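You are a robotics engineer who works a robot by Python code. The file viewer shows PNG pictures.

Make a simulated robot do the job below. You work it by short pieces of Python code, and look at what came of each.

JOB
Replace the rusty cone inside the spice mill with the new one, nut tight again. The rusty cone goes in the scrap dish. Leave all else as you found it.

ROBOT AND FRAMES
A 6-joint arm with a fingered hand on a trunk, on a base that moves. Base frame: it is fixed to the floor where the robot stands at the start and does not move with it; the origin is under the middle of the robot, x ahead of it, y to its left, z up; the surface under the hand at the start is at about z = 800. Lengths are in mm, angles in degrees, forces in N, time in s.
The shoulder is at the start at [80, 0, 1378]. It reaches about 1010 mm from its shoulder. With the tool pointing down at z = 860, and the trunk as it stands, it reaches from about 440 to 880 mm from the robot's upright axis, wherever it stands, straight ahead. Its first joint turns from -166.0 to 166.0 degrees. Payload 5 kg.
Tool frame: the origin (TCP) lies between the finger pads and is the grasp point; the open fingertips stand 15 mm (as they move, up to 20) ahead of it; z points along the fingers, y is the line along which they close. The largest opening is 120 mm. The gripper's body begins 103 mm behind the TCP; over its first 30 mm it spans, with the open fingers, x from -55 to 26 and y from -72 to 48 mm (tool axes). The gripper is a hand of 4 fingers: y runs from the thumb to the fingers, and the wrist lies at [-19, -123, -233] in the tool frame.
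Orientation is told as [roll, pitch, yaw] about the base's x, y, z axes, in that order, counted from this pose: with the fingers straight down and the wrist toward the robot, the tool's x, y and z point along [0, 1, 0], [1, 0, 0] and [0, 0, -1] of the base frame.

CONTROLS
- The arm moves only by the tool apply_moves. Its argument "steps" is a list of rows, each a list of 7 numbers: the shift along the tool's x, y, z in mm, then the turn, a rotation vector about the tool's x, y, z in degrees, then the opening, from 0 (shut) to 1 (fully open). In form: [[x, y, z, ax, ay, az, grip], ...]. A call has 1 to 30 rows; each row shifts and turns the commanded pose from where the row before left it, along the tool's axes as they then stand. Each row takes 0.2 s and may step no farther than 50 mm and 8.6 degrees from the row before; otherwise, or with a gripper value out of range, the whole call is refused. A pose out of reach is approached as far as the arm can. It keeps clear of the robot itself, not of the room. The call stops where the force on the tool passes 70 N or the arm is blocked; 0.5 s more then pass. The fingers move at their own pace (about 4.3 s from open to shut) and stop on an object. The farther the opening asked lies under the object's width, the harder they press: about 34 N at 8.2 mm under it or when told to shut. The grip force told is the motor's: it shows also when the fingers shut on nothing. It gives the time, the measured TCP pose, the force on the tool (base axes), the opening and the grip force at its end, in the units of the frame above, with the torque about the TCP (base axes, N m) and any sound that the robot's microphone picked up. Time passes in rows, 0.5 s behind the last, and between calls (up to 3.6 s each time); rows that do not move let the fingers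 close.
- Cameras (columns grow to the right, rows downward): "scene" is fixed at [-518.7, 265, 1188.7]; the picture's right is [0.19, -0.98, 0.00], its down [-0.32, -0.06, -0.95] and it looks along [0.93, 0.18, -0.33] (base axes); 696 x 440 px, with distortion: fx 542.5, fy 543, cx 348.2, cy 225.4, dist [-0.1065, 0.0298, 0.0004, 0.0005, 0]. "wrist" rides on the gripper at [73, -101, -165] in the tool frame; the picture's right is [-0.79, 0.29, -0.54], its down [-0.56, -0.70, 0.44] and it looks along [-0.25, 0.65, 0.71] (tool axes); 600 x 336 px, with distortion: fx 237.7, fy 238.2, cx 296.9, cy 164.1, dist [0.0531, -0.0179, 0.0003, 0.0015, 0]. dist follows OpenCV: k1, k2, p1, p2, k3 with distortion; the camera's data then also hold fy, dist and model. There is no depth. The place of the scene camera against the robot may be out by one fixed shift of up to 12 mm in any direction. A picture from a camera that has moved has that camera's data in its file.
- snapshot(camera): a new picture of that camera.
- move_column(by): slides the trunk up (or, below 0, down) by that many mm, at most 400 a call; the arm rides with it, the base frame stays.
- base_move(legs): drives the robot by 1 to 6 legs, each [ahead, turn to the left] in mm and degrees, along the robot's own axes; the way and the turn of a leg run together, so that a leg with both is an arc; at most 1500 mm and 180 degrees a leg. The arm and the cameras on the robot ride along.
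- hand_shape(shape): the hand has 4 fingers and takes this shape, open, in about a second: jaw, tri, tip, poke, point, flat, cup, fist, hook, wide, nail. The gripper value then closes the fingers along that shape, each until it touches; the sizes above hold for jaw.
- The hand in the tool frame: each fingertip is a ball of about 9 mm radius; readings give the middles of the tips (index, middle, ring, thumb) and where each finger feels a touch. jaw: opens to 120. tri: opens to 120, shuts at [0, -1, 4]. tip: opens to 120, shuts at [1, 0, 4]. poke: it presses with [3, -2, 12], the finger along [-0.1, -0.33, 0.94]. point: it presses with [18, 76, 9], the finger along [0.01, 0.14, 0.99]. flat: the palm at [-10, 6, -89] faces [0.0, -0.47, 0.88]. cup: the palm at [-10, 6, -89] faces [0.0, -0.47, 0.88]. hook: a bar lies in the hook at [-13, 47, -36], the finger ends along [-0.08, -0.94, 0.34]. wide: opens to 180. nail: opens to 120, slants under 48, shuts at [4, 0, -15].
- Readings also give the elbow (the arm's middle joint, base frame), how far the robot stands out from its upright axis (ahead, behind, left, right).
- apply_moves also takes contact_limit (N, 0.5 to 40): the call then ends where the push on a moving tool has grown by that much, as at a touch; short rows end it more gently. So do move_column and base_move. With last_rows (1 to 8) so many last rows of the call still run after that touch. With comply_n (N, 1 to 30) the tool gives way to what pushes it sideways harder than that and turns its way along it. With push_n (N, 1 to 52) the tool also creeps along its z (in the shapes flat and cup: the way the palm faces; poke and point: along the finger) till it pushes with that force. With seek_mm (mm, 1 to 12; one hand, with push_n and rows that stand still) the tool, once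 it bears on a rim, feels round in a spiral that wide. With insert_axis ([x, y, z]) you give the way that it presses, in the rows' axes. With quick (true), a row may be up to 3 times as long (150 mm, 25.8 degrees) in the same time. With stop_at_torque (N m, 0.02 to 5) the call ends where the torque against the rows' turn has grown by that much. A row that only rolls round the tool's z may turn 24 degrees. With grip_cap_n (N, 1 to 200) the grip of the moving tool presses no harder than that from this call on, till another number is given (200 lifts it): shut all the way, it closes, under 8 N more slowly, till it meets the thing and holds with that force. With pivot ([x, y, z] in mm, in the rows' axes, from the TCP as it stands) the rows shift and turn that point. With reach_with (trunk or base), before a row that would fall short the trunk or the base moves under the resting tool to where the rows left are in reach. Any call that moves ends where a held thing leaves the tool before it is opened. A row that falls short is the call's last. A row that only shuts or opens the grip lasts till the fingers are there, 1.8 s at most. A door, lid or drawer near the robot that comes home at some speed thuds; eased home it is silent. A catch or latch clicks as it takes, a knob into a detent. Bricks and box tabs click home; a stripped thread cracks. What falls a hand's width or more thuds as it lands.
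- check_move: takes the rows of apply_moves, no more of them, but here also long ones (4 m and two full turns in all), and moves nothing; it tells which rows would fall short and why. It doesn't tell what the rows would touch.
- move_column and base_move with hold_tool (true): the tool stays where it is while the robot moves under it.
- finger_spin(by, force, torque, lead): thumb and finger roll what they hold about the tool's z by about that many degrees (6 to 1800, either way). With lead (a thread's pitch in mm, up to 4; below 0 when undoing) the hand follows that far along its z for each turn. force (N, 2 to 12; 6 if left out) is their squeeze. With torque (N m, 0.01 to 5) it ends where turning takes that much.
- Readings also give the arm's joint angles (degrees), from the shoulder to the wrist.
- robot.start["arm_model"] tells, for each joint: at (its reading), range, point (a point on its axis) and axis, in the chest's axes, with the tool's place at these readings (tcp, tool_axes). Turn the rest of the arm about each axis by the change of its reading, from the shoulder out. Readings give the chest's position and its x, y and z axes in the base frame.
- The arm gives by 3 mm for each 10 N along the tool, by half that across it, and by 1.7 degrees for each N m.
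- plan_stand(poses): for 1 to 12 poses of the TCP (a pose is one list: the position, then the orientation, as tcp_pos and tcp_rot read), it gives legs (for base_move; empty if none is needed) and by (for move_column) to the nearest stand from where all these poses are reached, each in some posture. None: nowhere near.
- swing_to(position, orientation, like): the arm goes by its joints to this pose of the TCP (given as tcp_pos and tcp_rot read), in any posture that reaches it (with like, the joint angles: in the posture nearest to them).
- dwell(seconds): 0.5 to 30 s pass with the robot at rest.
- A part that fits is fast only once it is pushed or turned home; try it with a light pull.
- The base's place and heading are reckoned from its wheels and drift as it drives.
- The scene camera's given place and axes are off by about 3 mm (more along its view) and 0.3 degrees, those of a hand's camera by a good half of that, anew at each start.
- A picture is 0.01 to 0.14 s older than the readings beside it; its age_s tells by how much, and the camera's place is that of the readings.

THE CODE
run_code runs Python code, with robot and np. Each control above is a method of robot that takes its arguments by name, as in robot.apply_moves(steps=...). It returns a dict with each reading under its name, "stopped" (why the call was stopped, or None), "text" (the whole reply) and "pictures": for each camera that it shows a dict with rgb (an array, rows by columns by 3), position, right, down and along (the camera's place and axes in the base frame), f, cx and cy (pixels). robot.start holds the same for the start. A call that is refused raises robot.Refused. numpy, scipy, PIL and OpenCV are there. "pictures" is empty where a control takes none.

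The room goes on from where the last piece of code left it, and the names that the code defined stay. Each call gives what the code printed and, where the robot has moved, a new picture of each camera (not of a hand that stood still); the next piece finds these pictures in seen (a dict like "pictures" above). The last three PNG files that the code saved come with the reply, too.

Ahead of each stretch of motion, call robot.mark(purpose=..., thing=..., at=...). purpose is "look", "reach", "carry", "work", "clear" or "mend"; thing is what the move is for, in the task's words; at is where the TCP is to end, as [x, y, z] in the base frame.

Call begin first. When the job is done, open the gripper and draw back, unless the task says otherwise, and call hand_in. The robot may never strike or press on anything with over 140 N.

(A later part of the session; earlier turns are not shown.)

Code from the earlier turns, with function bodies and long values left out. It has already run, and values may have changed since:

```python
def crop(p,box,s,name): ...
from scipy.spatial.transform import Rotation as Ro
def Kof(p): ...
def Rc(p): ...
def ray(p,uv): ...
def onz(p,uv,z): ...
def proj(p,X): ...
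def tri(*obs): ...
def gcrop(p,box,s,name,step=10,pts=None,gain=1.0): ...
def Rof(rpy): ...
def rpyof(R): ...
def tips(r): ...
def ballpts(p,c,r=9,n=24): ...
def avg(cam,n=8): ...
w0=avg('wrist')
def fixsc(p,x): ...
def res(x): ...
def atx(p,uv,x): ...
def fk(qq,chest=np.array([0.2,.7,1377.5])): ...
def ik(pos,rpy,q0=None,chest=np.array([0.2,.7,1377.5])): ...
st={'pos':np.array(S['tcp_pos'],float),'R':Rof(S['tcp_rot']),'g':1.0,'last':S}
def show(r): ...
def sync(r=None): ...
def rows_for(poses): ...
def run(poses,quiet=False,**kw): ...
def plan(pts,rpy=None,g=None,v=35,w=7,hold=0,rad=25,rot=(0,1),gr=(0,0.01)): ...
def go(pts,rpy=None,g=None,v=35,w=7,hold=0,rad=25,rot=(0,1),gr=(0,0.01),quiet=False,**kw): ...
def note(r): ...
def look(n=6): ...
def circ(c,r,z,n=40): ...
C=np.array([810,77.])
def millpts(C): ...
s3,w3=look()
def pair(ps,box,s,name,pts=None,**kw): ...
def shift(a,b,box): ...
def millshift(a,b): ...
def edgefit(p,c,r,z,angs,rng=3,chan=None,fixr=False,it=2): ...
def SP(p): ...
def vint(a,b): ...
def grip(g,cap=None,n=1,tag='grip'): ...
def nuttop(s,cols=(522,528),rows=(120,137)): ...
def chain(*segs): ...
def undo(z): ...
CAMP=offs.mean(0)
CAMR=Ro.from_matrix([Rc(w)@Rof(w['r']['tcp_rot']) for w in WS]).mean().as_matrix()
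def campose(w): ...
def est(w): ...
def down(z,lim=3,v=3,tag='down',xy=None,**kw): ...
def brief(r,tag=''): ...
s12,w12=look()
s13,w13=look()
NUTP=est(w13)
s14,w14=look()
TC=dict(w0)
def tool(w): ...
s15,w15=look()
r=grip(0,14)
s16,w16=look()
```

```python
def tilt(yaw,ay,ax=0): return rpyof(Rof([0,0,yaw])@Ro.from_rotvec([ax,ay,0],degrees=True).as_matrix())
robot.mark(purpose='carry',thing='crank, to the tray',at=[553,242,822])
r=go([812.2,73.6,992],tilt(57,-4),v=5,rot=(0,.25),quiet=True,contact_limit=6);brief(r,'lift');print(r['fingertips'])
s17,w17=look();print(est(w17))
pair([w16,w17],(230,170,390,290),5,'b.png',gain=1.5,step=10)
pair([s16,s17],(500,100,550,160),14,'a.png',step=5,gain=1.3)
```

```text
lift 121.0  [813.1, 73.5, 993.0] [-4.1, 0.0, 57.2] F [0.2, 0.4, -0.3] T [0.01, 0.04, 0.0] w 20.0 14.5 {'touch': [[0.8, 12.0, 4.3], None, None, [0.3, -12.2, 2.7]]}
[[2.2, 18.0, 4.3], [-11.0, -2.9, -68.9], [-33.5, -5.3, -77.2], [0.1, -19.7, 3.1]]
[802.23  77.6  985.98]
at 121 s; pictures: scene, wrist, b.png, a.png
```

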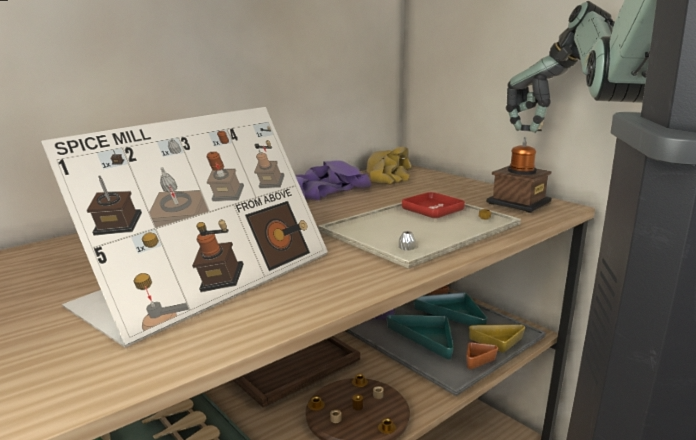

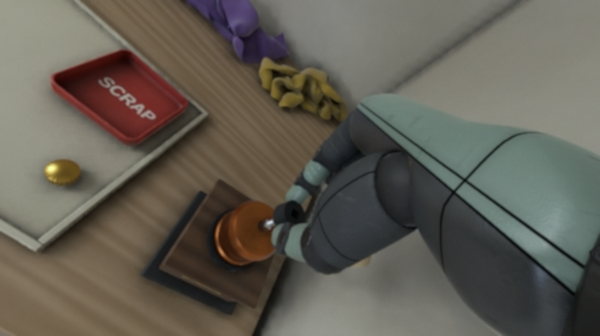

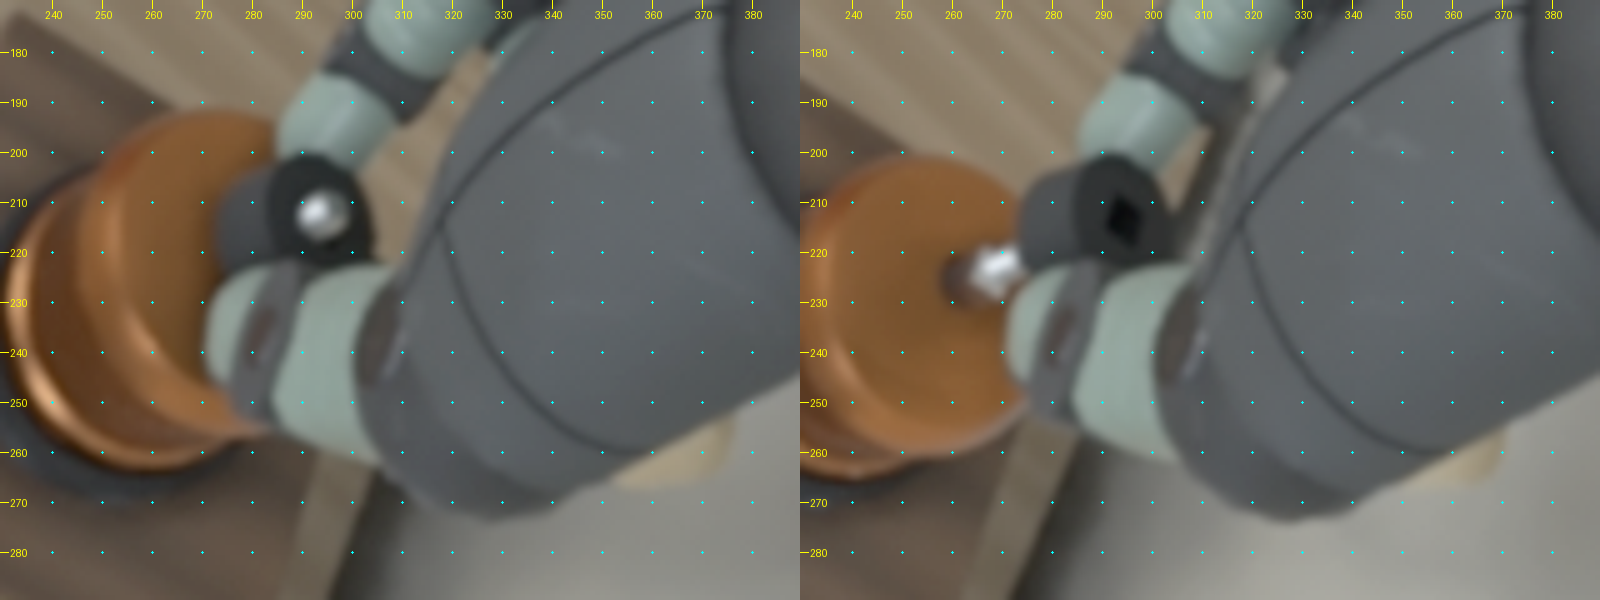

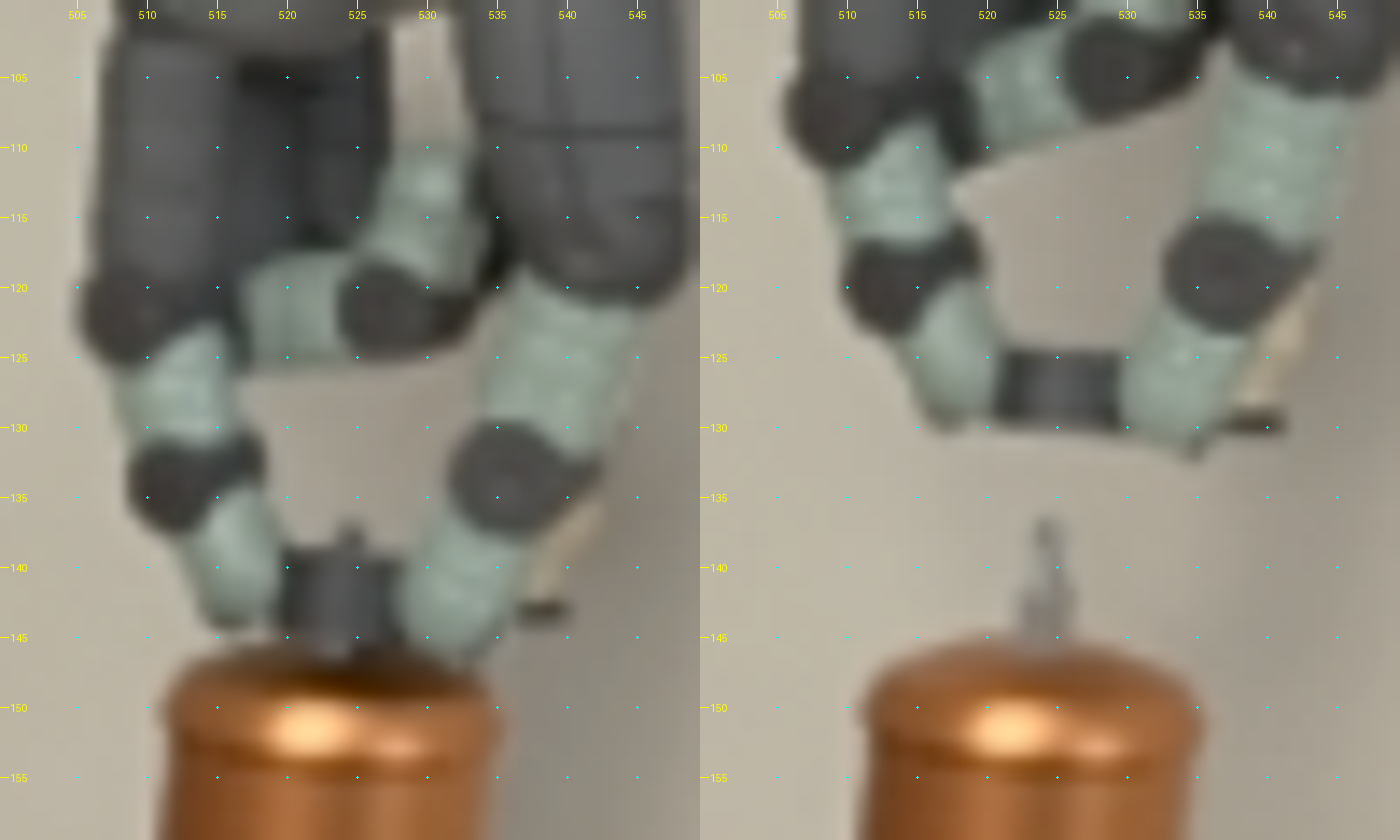

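```python
def campose(w):
    R=Rc(w).T@CAMR;return w['position']-R@CAMP,R
s18,w18=look(10);print(est(w18),robot.snapshot(camera='wrist').get('t'))
pair([w17,w18],(245,190,385,275),6,'b.png',gain=1.7,step=10)
pair([s17,s18],(510,115,550,155),18,'a.png',step=5,gain=1.0)
pair([w18],(250,195,310,240),20,'c.png',gain=1.7,step=5)
```

```text
[813.02  74.49 992.7 ] None
at 121 s; pictures: b.png, a.png, c.png
```

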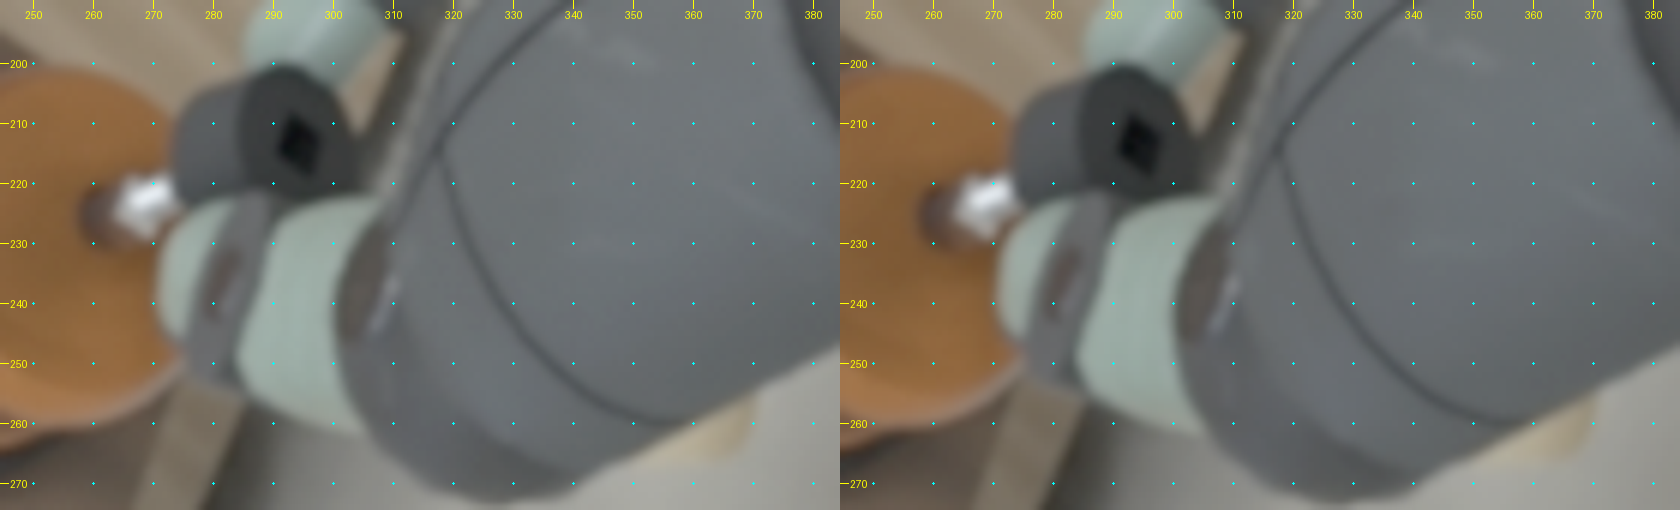

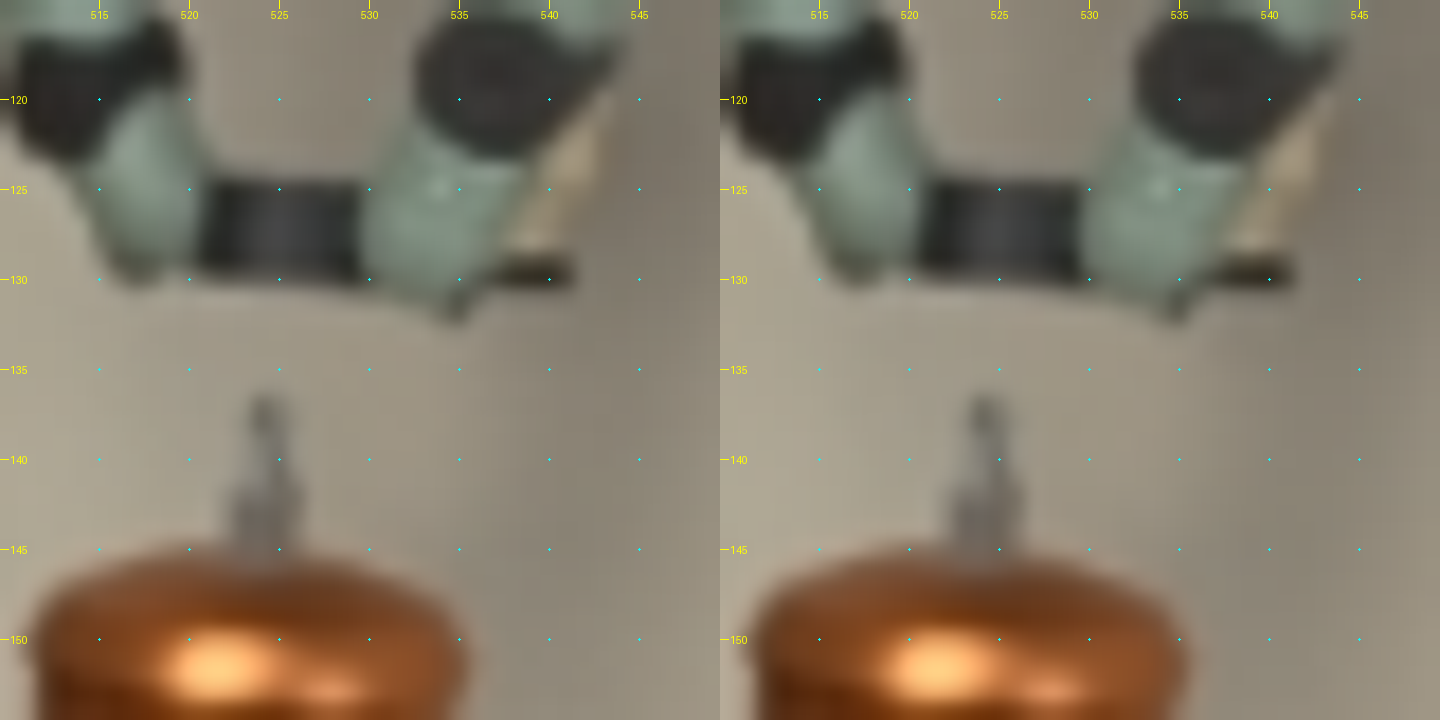

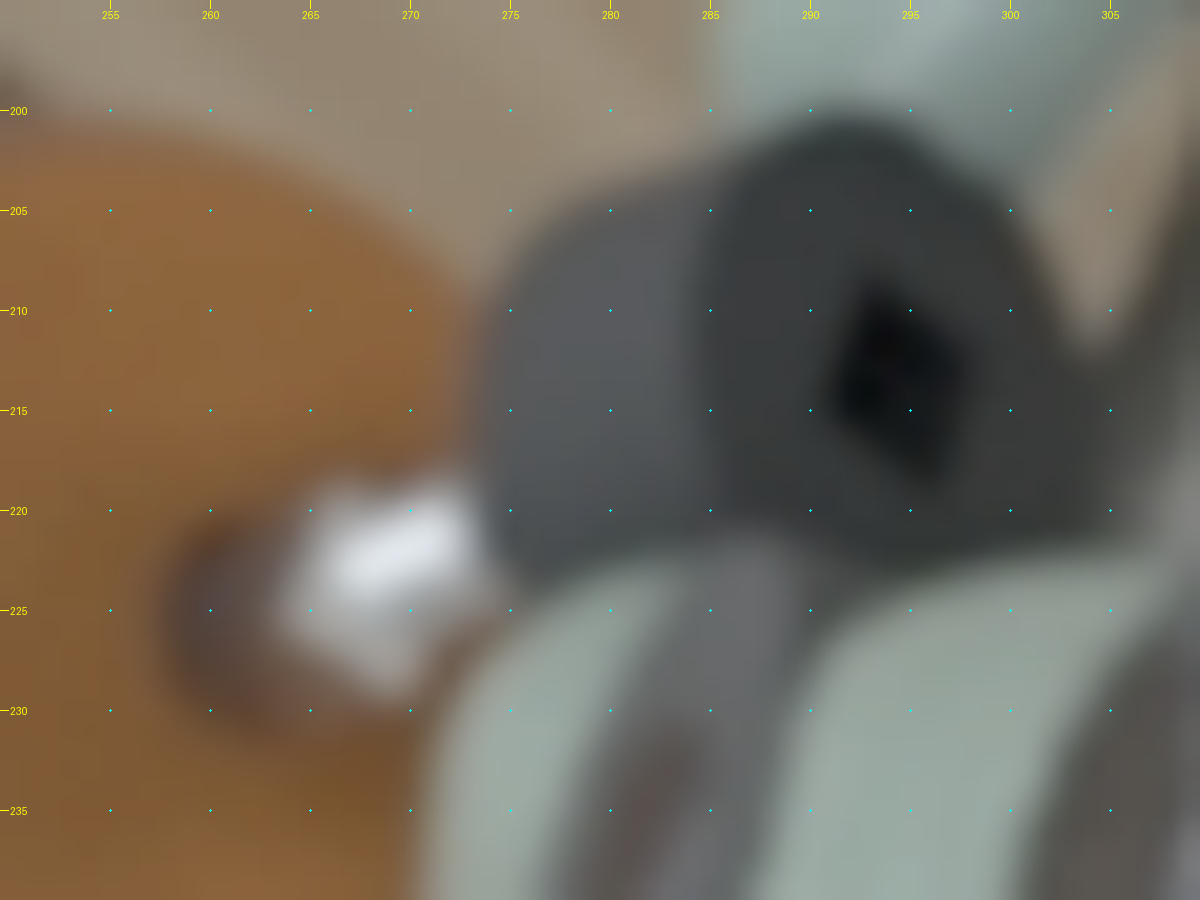

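```python
r=go([[812.2,73.6,1022],[690,155,1015],[558,242,915],[558,242,843]],v=36,rad=60,grip_cap_n=22)
s19,w19=look();print(est(w19))
pair([w18,w19],(245,190,385,275),6,'b.png',gain=1.7,step=10)
u=proj(s19,[570,232,835]).astype(int)
pair([s19],(u[0]-30,u[1]-25,u[0]+40,u[1]+25),16,'a.png',step=5,gain=1.1)
```

```text
{'stopped': None, 't': 124.3, 'tcp_pos': [558.4, 240.9, 842.6], 'tcp_rot': [-4.0, 0.0, 57.2], 'force': [1.0, -0.9, -0.9], 'torque': [0.0, 0.0, -0.02], 'grip_width': 19.4, 'finger_force': 22.2, 'fingertips': [[1.1, 18.4, 3.8], [-11.0, -2.9, -68.9], [-33.5, -5.3, -77.2], [0.3, -18.1, 3.4]]}
   {'touch': [[1.6, 12.0, 3.7], None, None, [0.8, -11.4, 3.1]], "joints allow a turn about the tool's z of": [130.0, -80.0]}
   cmd [558. 242. 843.] [-4.  0. 57.]
[558.62 242.06 842.07]
at 124 s; pictures: scene, wrist, b.png, a.png
```

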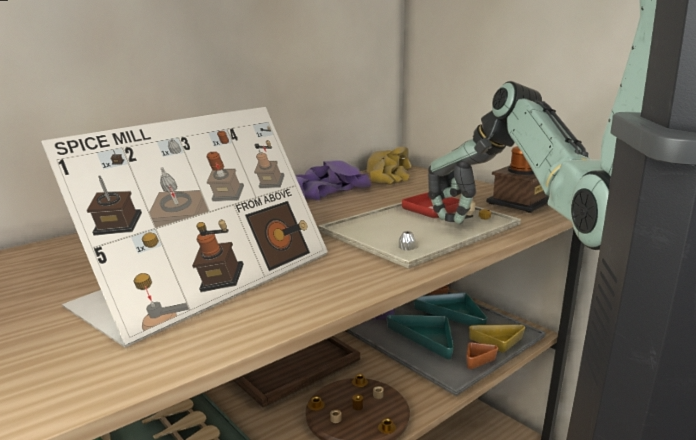

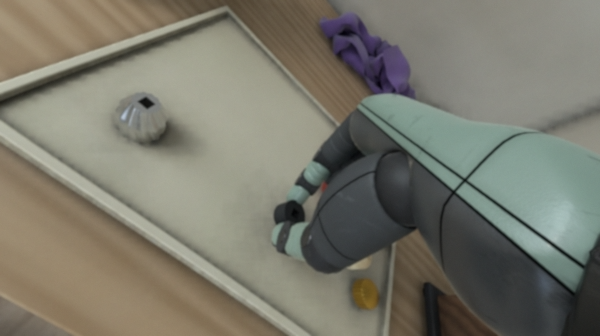

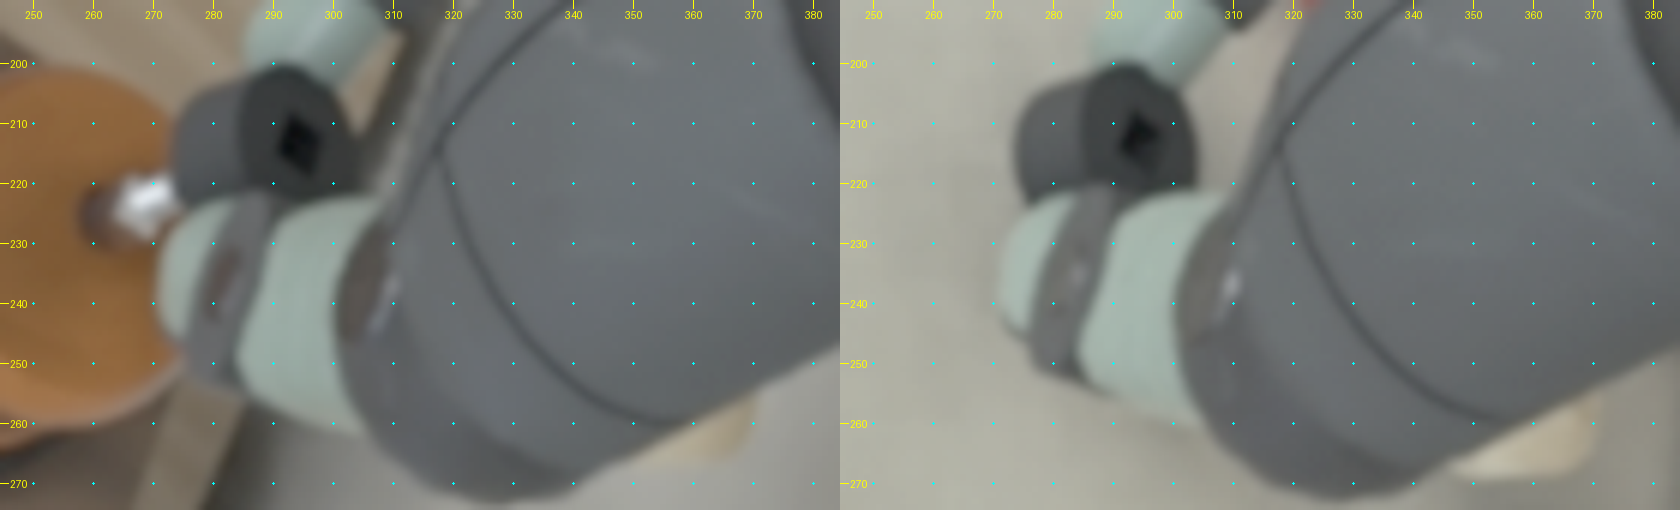

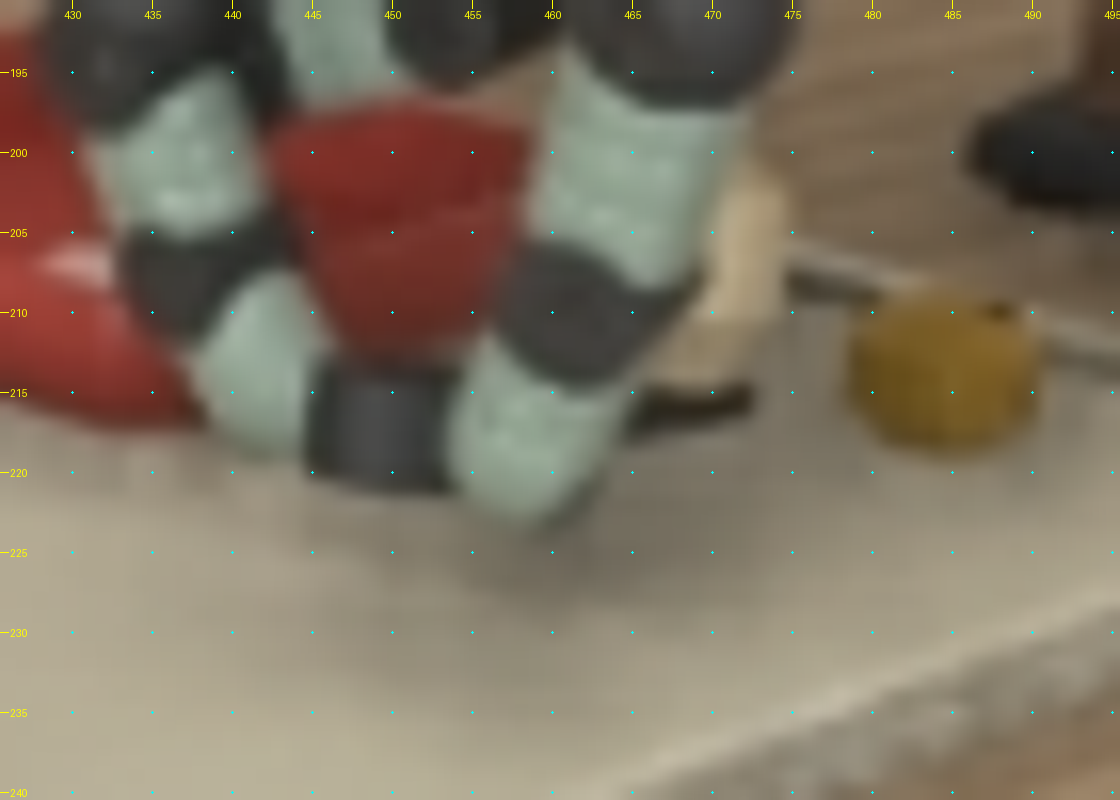

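```python
r=down(815,lim=3.5,v=3)
s20,w20=look();print(est(w20))
pair([w19,w20],(245,190,385,275),6,'b.png',gain=1.7,step=10)
pair([s20],(u[0]-30,u[1]-25,u[0]+40,u[1]+25),16,'a.png',step=5,gain=1.1)
```

```text
down 126.6 stopped in row 9: the force on the tool changed by as much as was aske [557.1, 243.0, 824.7] [-4.1, 0.0, 57.2] F [-0.6, -0.7, -0.5] T [-0.04, -0.03, -0.03] w 19.3 22.1 {'touch': [[1.5, 12.1, 4.1], None, None, [-0.3, -12.2, 3.3]]}
[557.29 243.5  823.98]
at 127 s; pictures: scene, wrist, b.png, a.png
```

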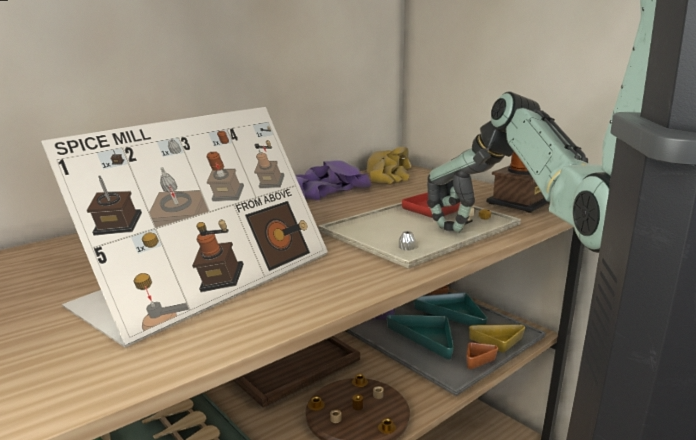

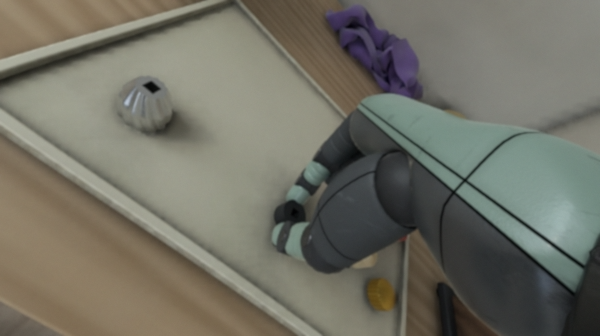

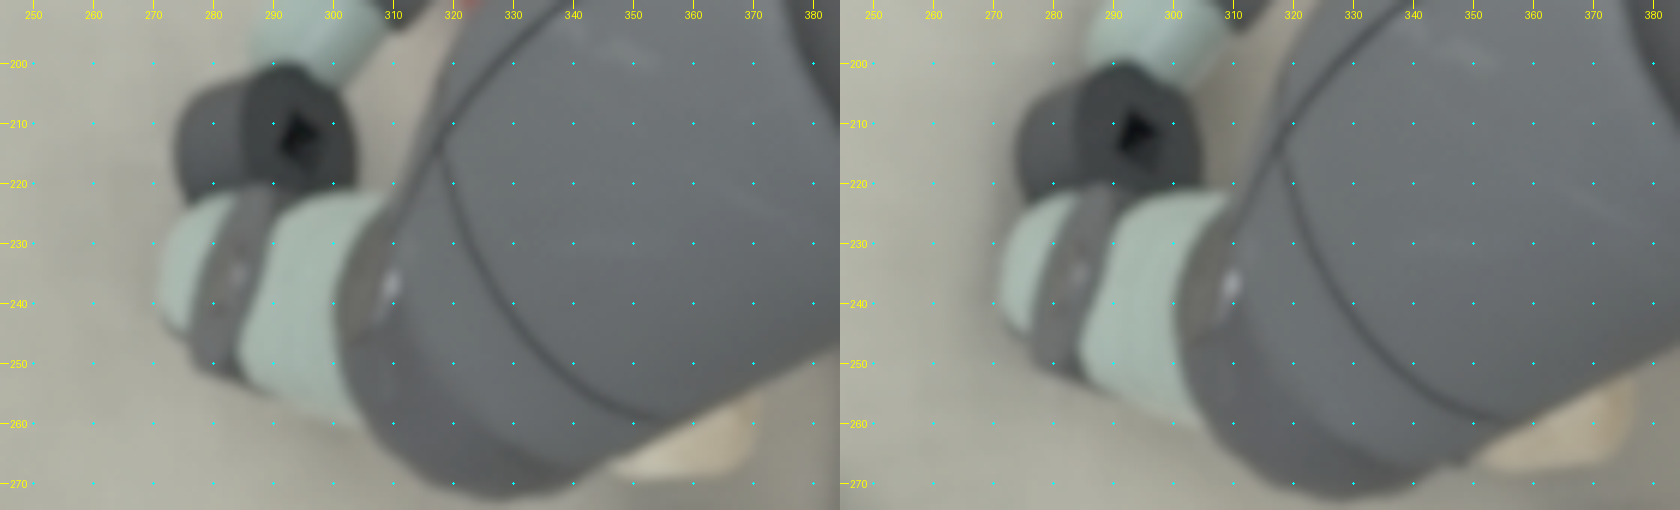

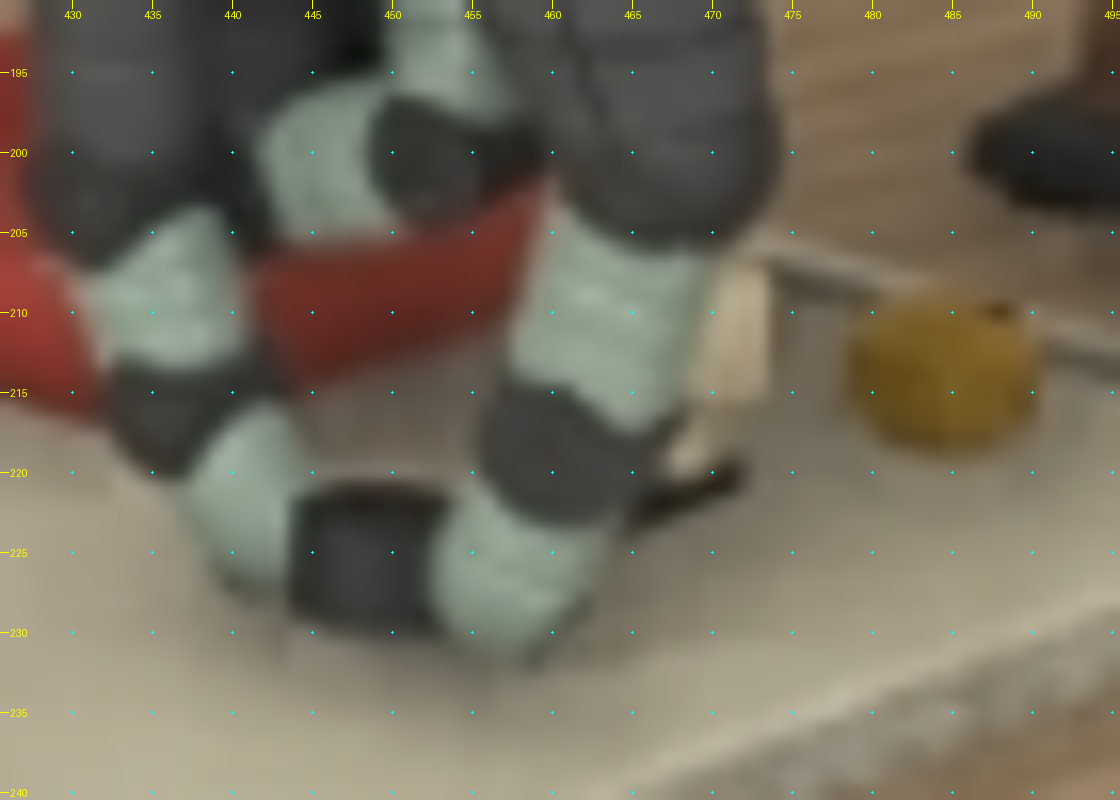

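```python
r=go(st['pos']-[0,0,3.5],v=2,hold=2,quiet=True);brief(r,'set')
r=grip(.33)
s21,w21=look();CRP=est(w21);print(CRP)
pair([w20,w21],(245,190,385,275),6,'b.png',gain=1.7,step=10)
pair([s21],(u[0]-30,u[1]-25,u[0]+40,u[1]+25),16,'a.png',step=5,gain=1.1)
pair([w19,w21],(105,65,185,150),10,'c.png',gain=1.2,step=5)
```

```text
set 127.5  [557.2, 242.9, 824.5] [-4.1, -0.2, 57.1] F [-1.06, 0.54, 6.42] T [0.0, 0.05, -0.01] w 19.4 22.3 {'touch': [[0.0, 13.3, 5.9], None, None, [1.4, -13.3, 5.9]]}
grip 130.1  [557.2, 242.8, 824.8] [-4.0, 0.1, 57.2] F [-0.1, -0.08, 0.58] T [0.01, -0.04, 0.0] w 42.5 0.1 {}
[557.36 243.28 824.08]
at 130 s; pictures: scene, wrist, b.png, a.png, c.png
```

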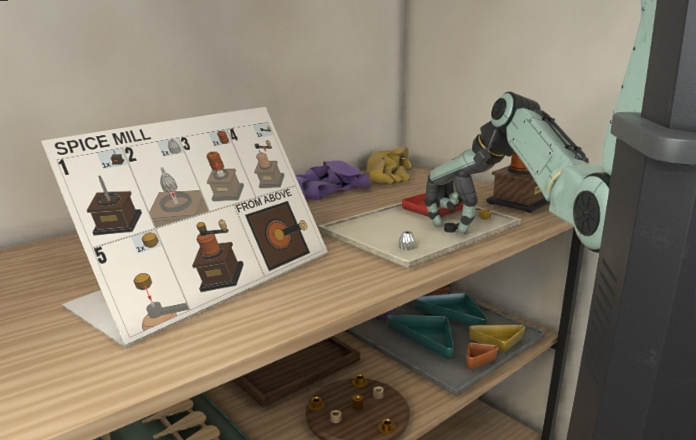

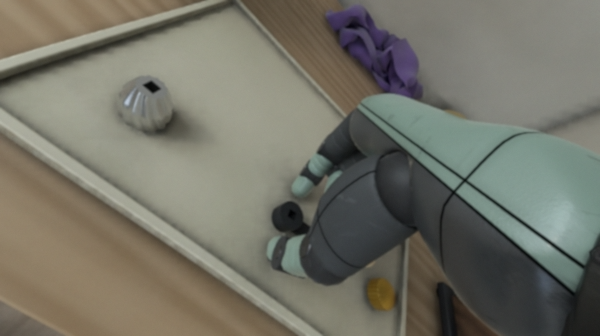

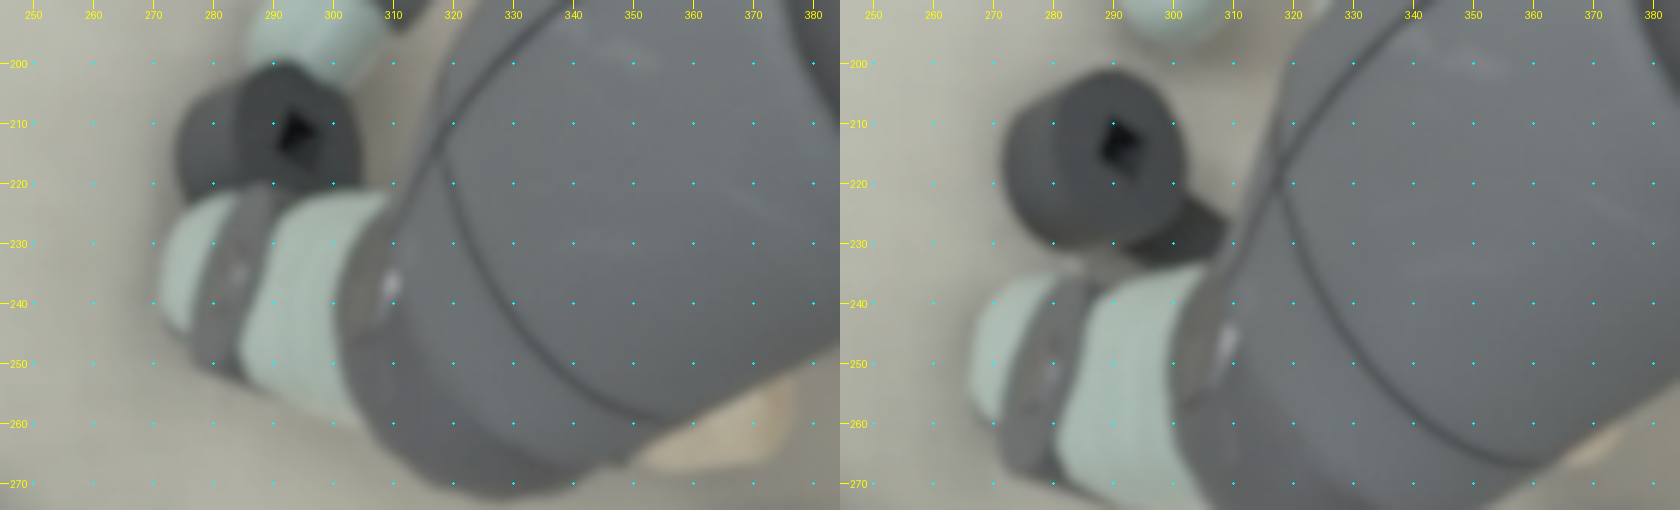

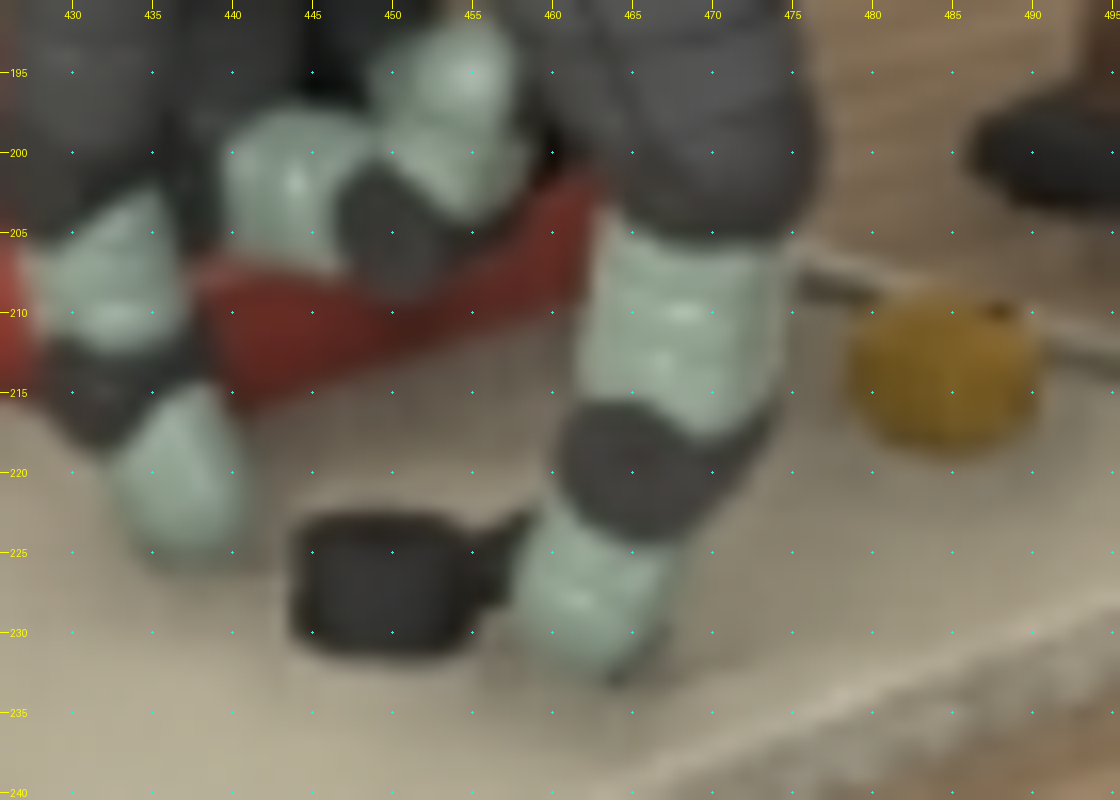

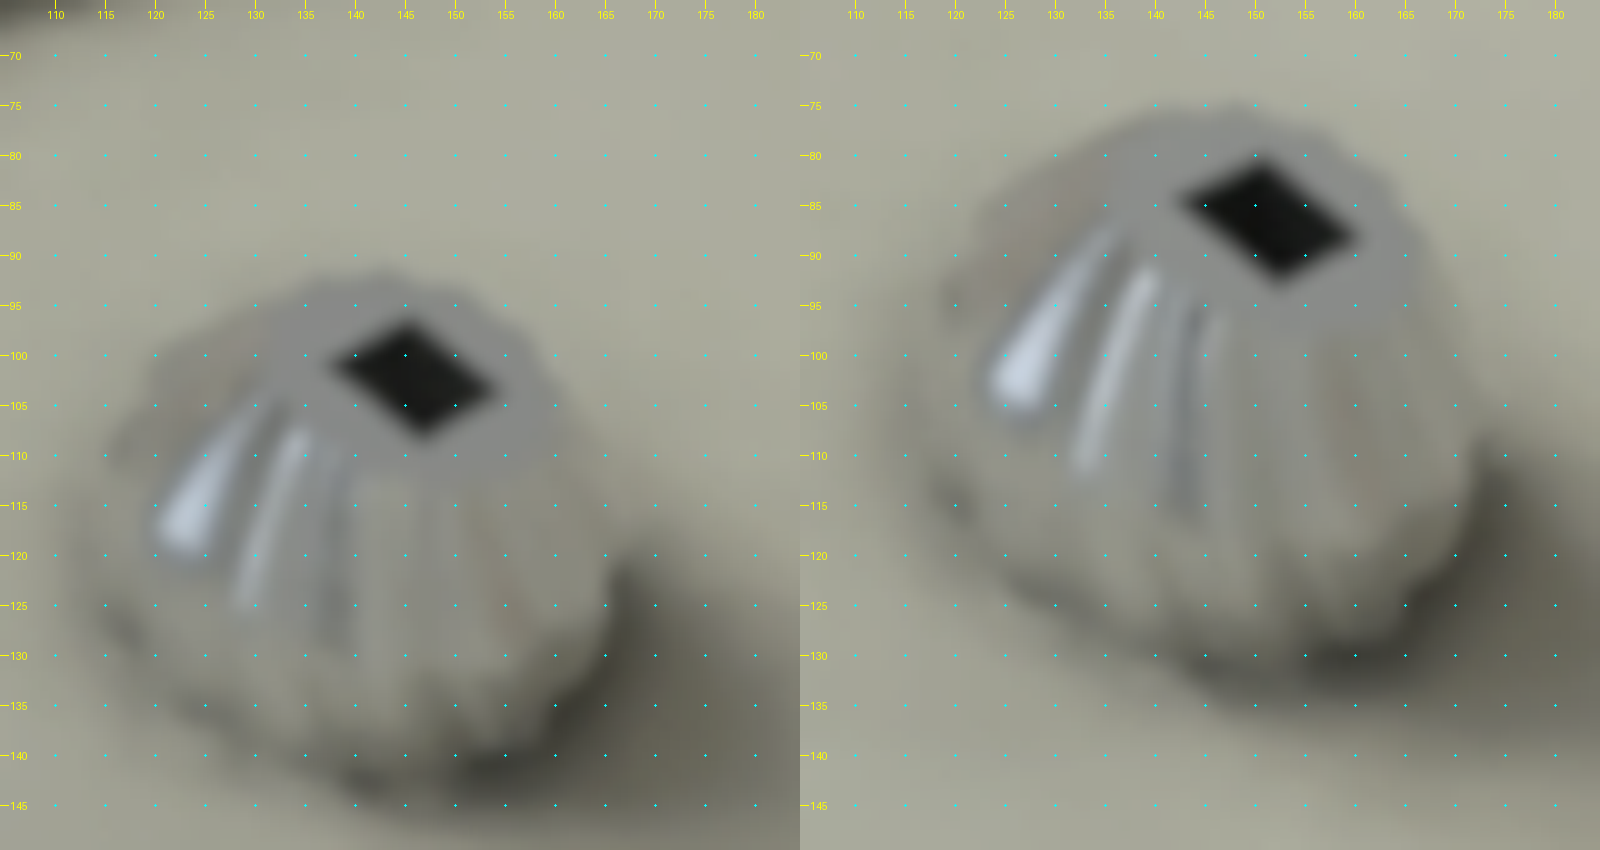

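```python
robot.mark(purpose='reach',thing='copper housing of the mill',at=[812,75,922])
r=go([[558,242,915],[700,145,1010],[812,75,1015],[812,75,992]],[0,0,57],v=44,rad=55,rot=(.15,.8),quiet=True);brief(r)
r=note(robot.hand_shape(shape='tri'));st['g']=1.0
s22,w22=look();print(est(w22))
pair([w22],(200,130,380,320),5,'b.png',gain=1.5,step=10)
pair([s22],(490,90,570,180),10,'a.png',step=5,gain=1.2)
```

```text
132.9  [810.8, 75.6, 989.8] [0.2, 0.0, 57.1] F [0.5, 1.2, 0.2] T [0.0, 0.01, -0.02] w 41.3 0.0 {}
{'stopped': None, 't': 133.8, 'tcp_pos': [811.1, 75.7, 989.3], 'tcp_rot': [0.1, 0.0, 57.1], 'force': [1.1, 0.0, -0.6], 'torque': [0.0, 0.01, 0.04], 'grip_width': 115.6, 'finger_force': 0.1, 'fingertips': [[10.0, 68.4, 4.0], [-11.9, 64.5, 5.1], [-32.6, -7.8, -65.2], [0.1, -68.9, 3.2]]}
[811.49  76.05 989.89]
at 134 s; pictures: scene, wrist, b.png, a.png
```

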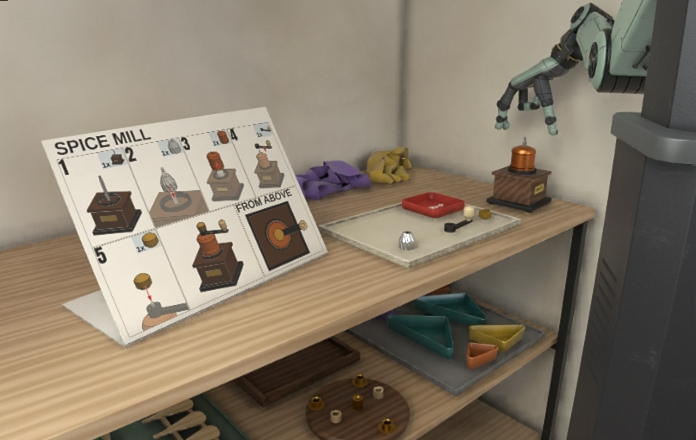

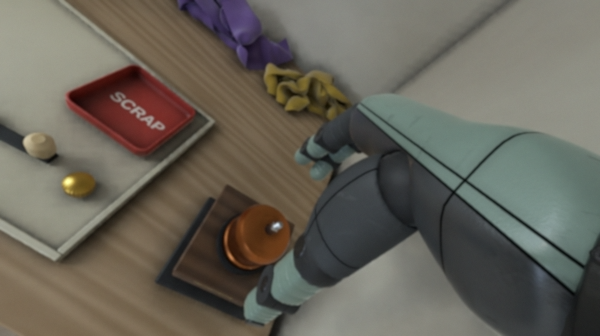

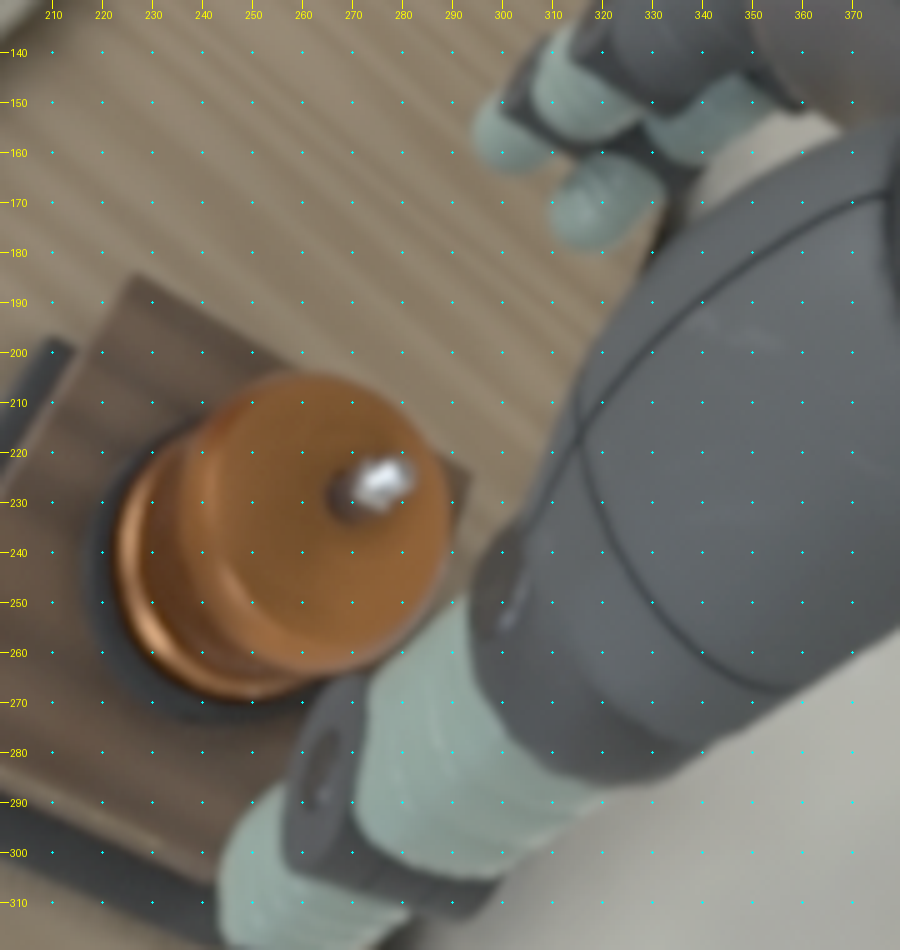

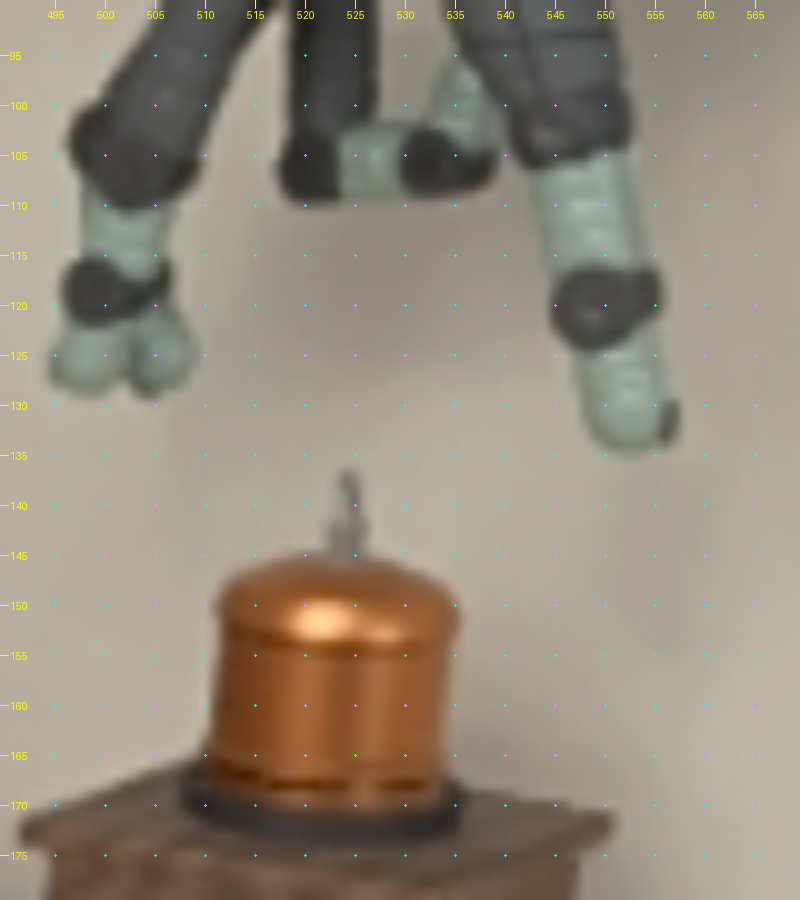

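```python
print('ring',edgefit(w22,C,32.5,880,range(140,255,6),chan=[1,0,-.6],fixr=True,rng=4),campose(w22)[0])
st['pos']=np.array([812,75.6,990.2])
r=go([811.5,75.0,922],g=.6,v=12,quiet=True);brief(r)
s23,w23=look();print(est(w23))
r=grip(0,12);print(r['fingertips'])
s24,w24=look();print(est(w24));millshift(s3,s24)
pair([w23,w24],(220,140,360,290),5,'b.png',gain=1.5,step=10)
pair([s23,s24],(490,110,570,190),9,'a.png',step=5,gain=1.2)
```

```text
ring (array([811.57,  74.09]), 32.5, 0.33, 20) [811.89  76.4  990.49]
 135.8  [812.2, 74.1, 923.5] [0.1, 0.2, 56.9] F [0.5, 0.1, 0.2] T [0.0, 0.02, -0.03] w 72.8 0.1 {}
[811.73  74.79 922.84]
grip 137.7  [810.9, 75.1, 922.2] [0.2, 0.2, 56.9] F [0.34, 0.3, -0.07] T [-0.02, 0.0, 0.01] w 47.5 12.1 {'touch': [[9.1, 24.9, 4.8], [-9.7, 25.9, 5.0], None, [-0.9, -28.0, 2.3]]}
[[11.1, 31.5, 4.9], [-11.0, 33.0, 5.0], [-33.1, -7.8, -73.9], [0.7, -34.9, 2.8]]
[810.65  75.35 922.16]
mill shift [(array([-0.06, -0.02], dtype=float32), 0.999), (array([0.  , 0.01], dtype=float32), 0.998), (array([-0.  , -0.06], dtype=float32), 0.997)]
at 138 s; pictures: scene, wrist, b.png, a.png
```

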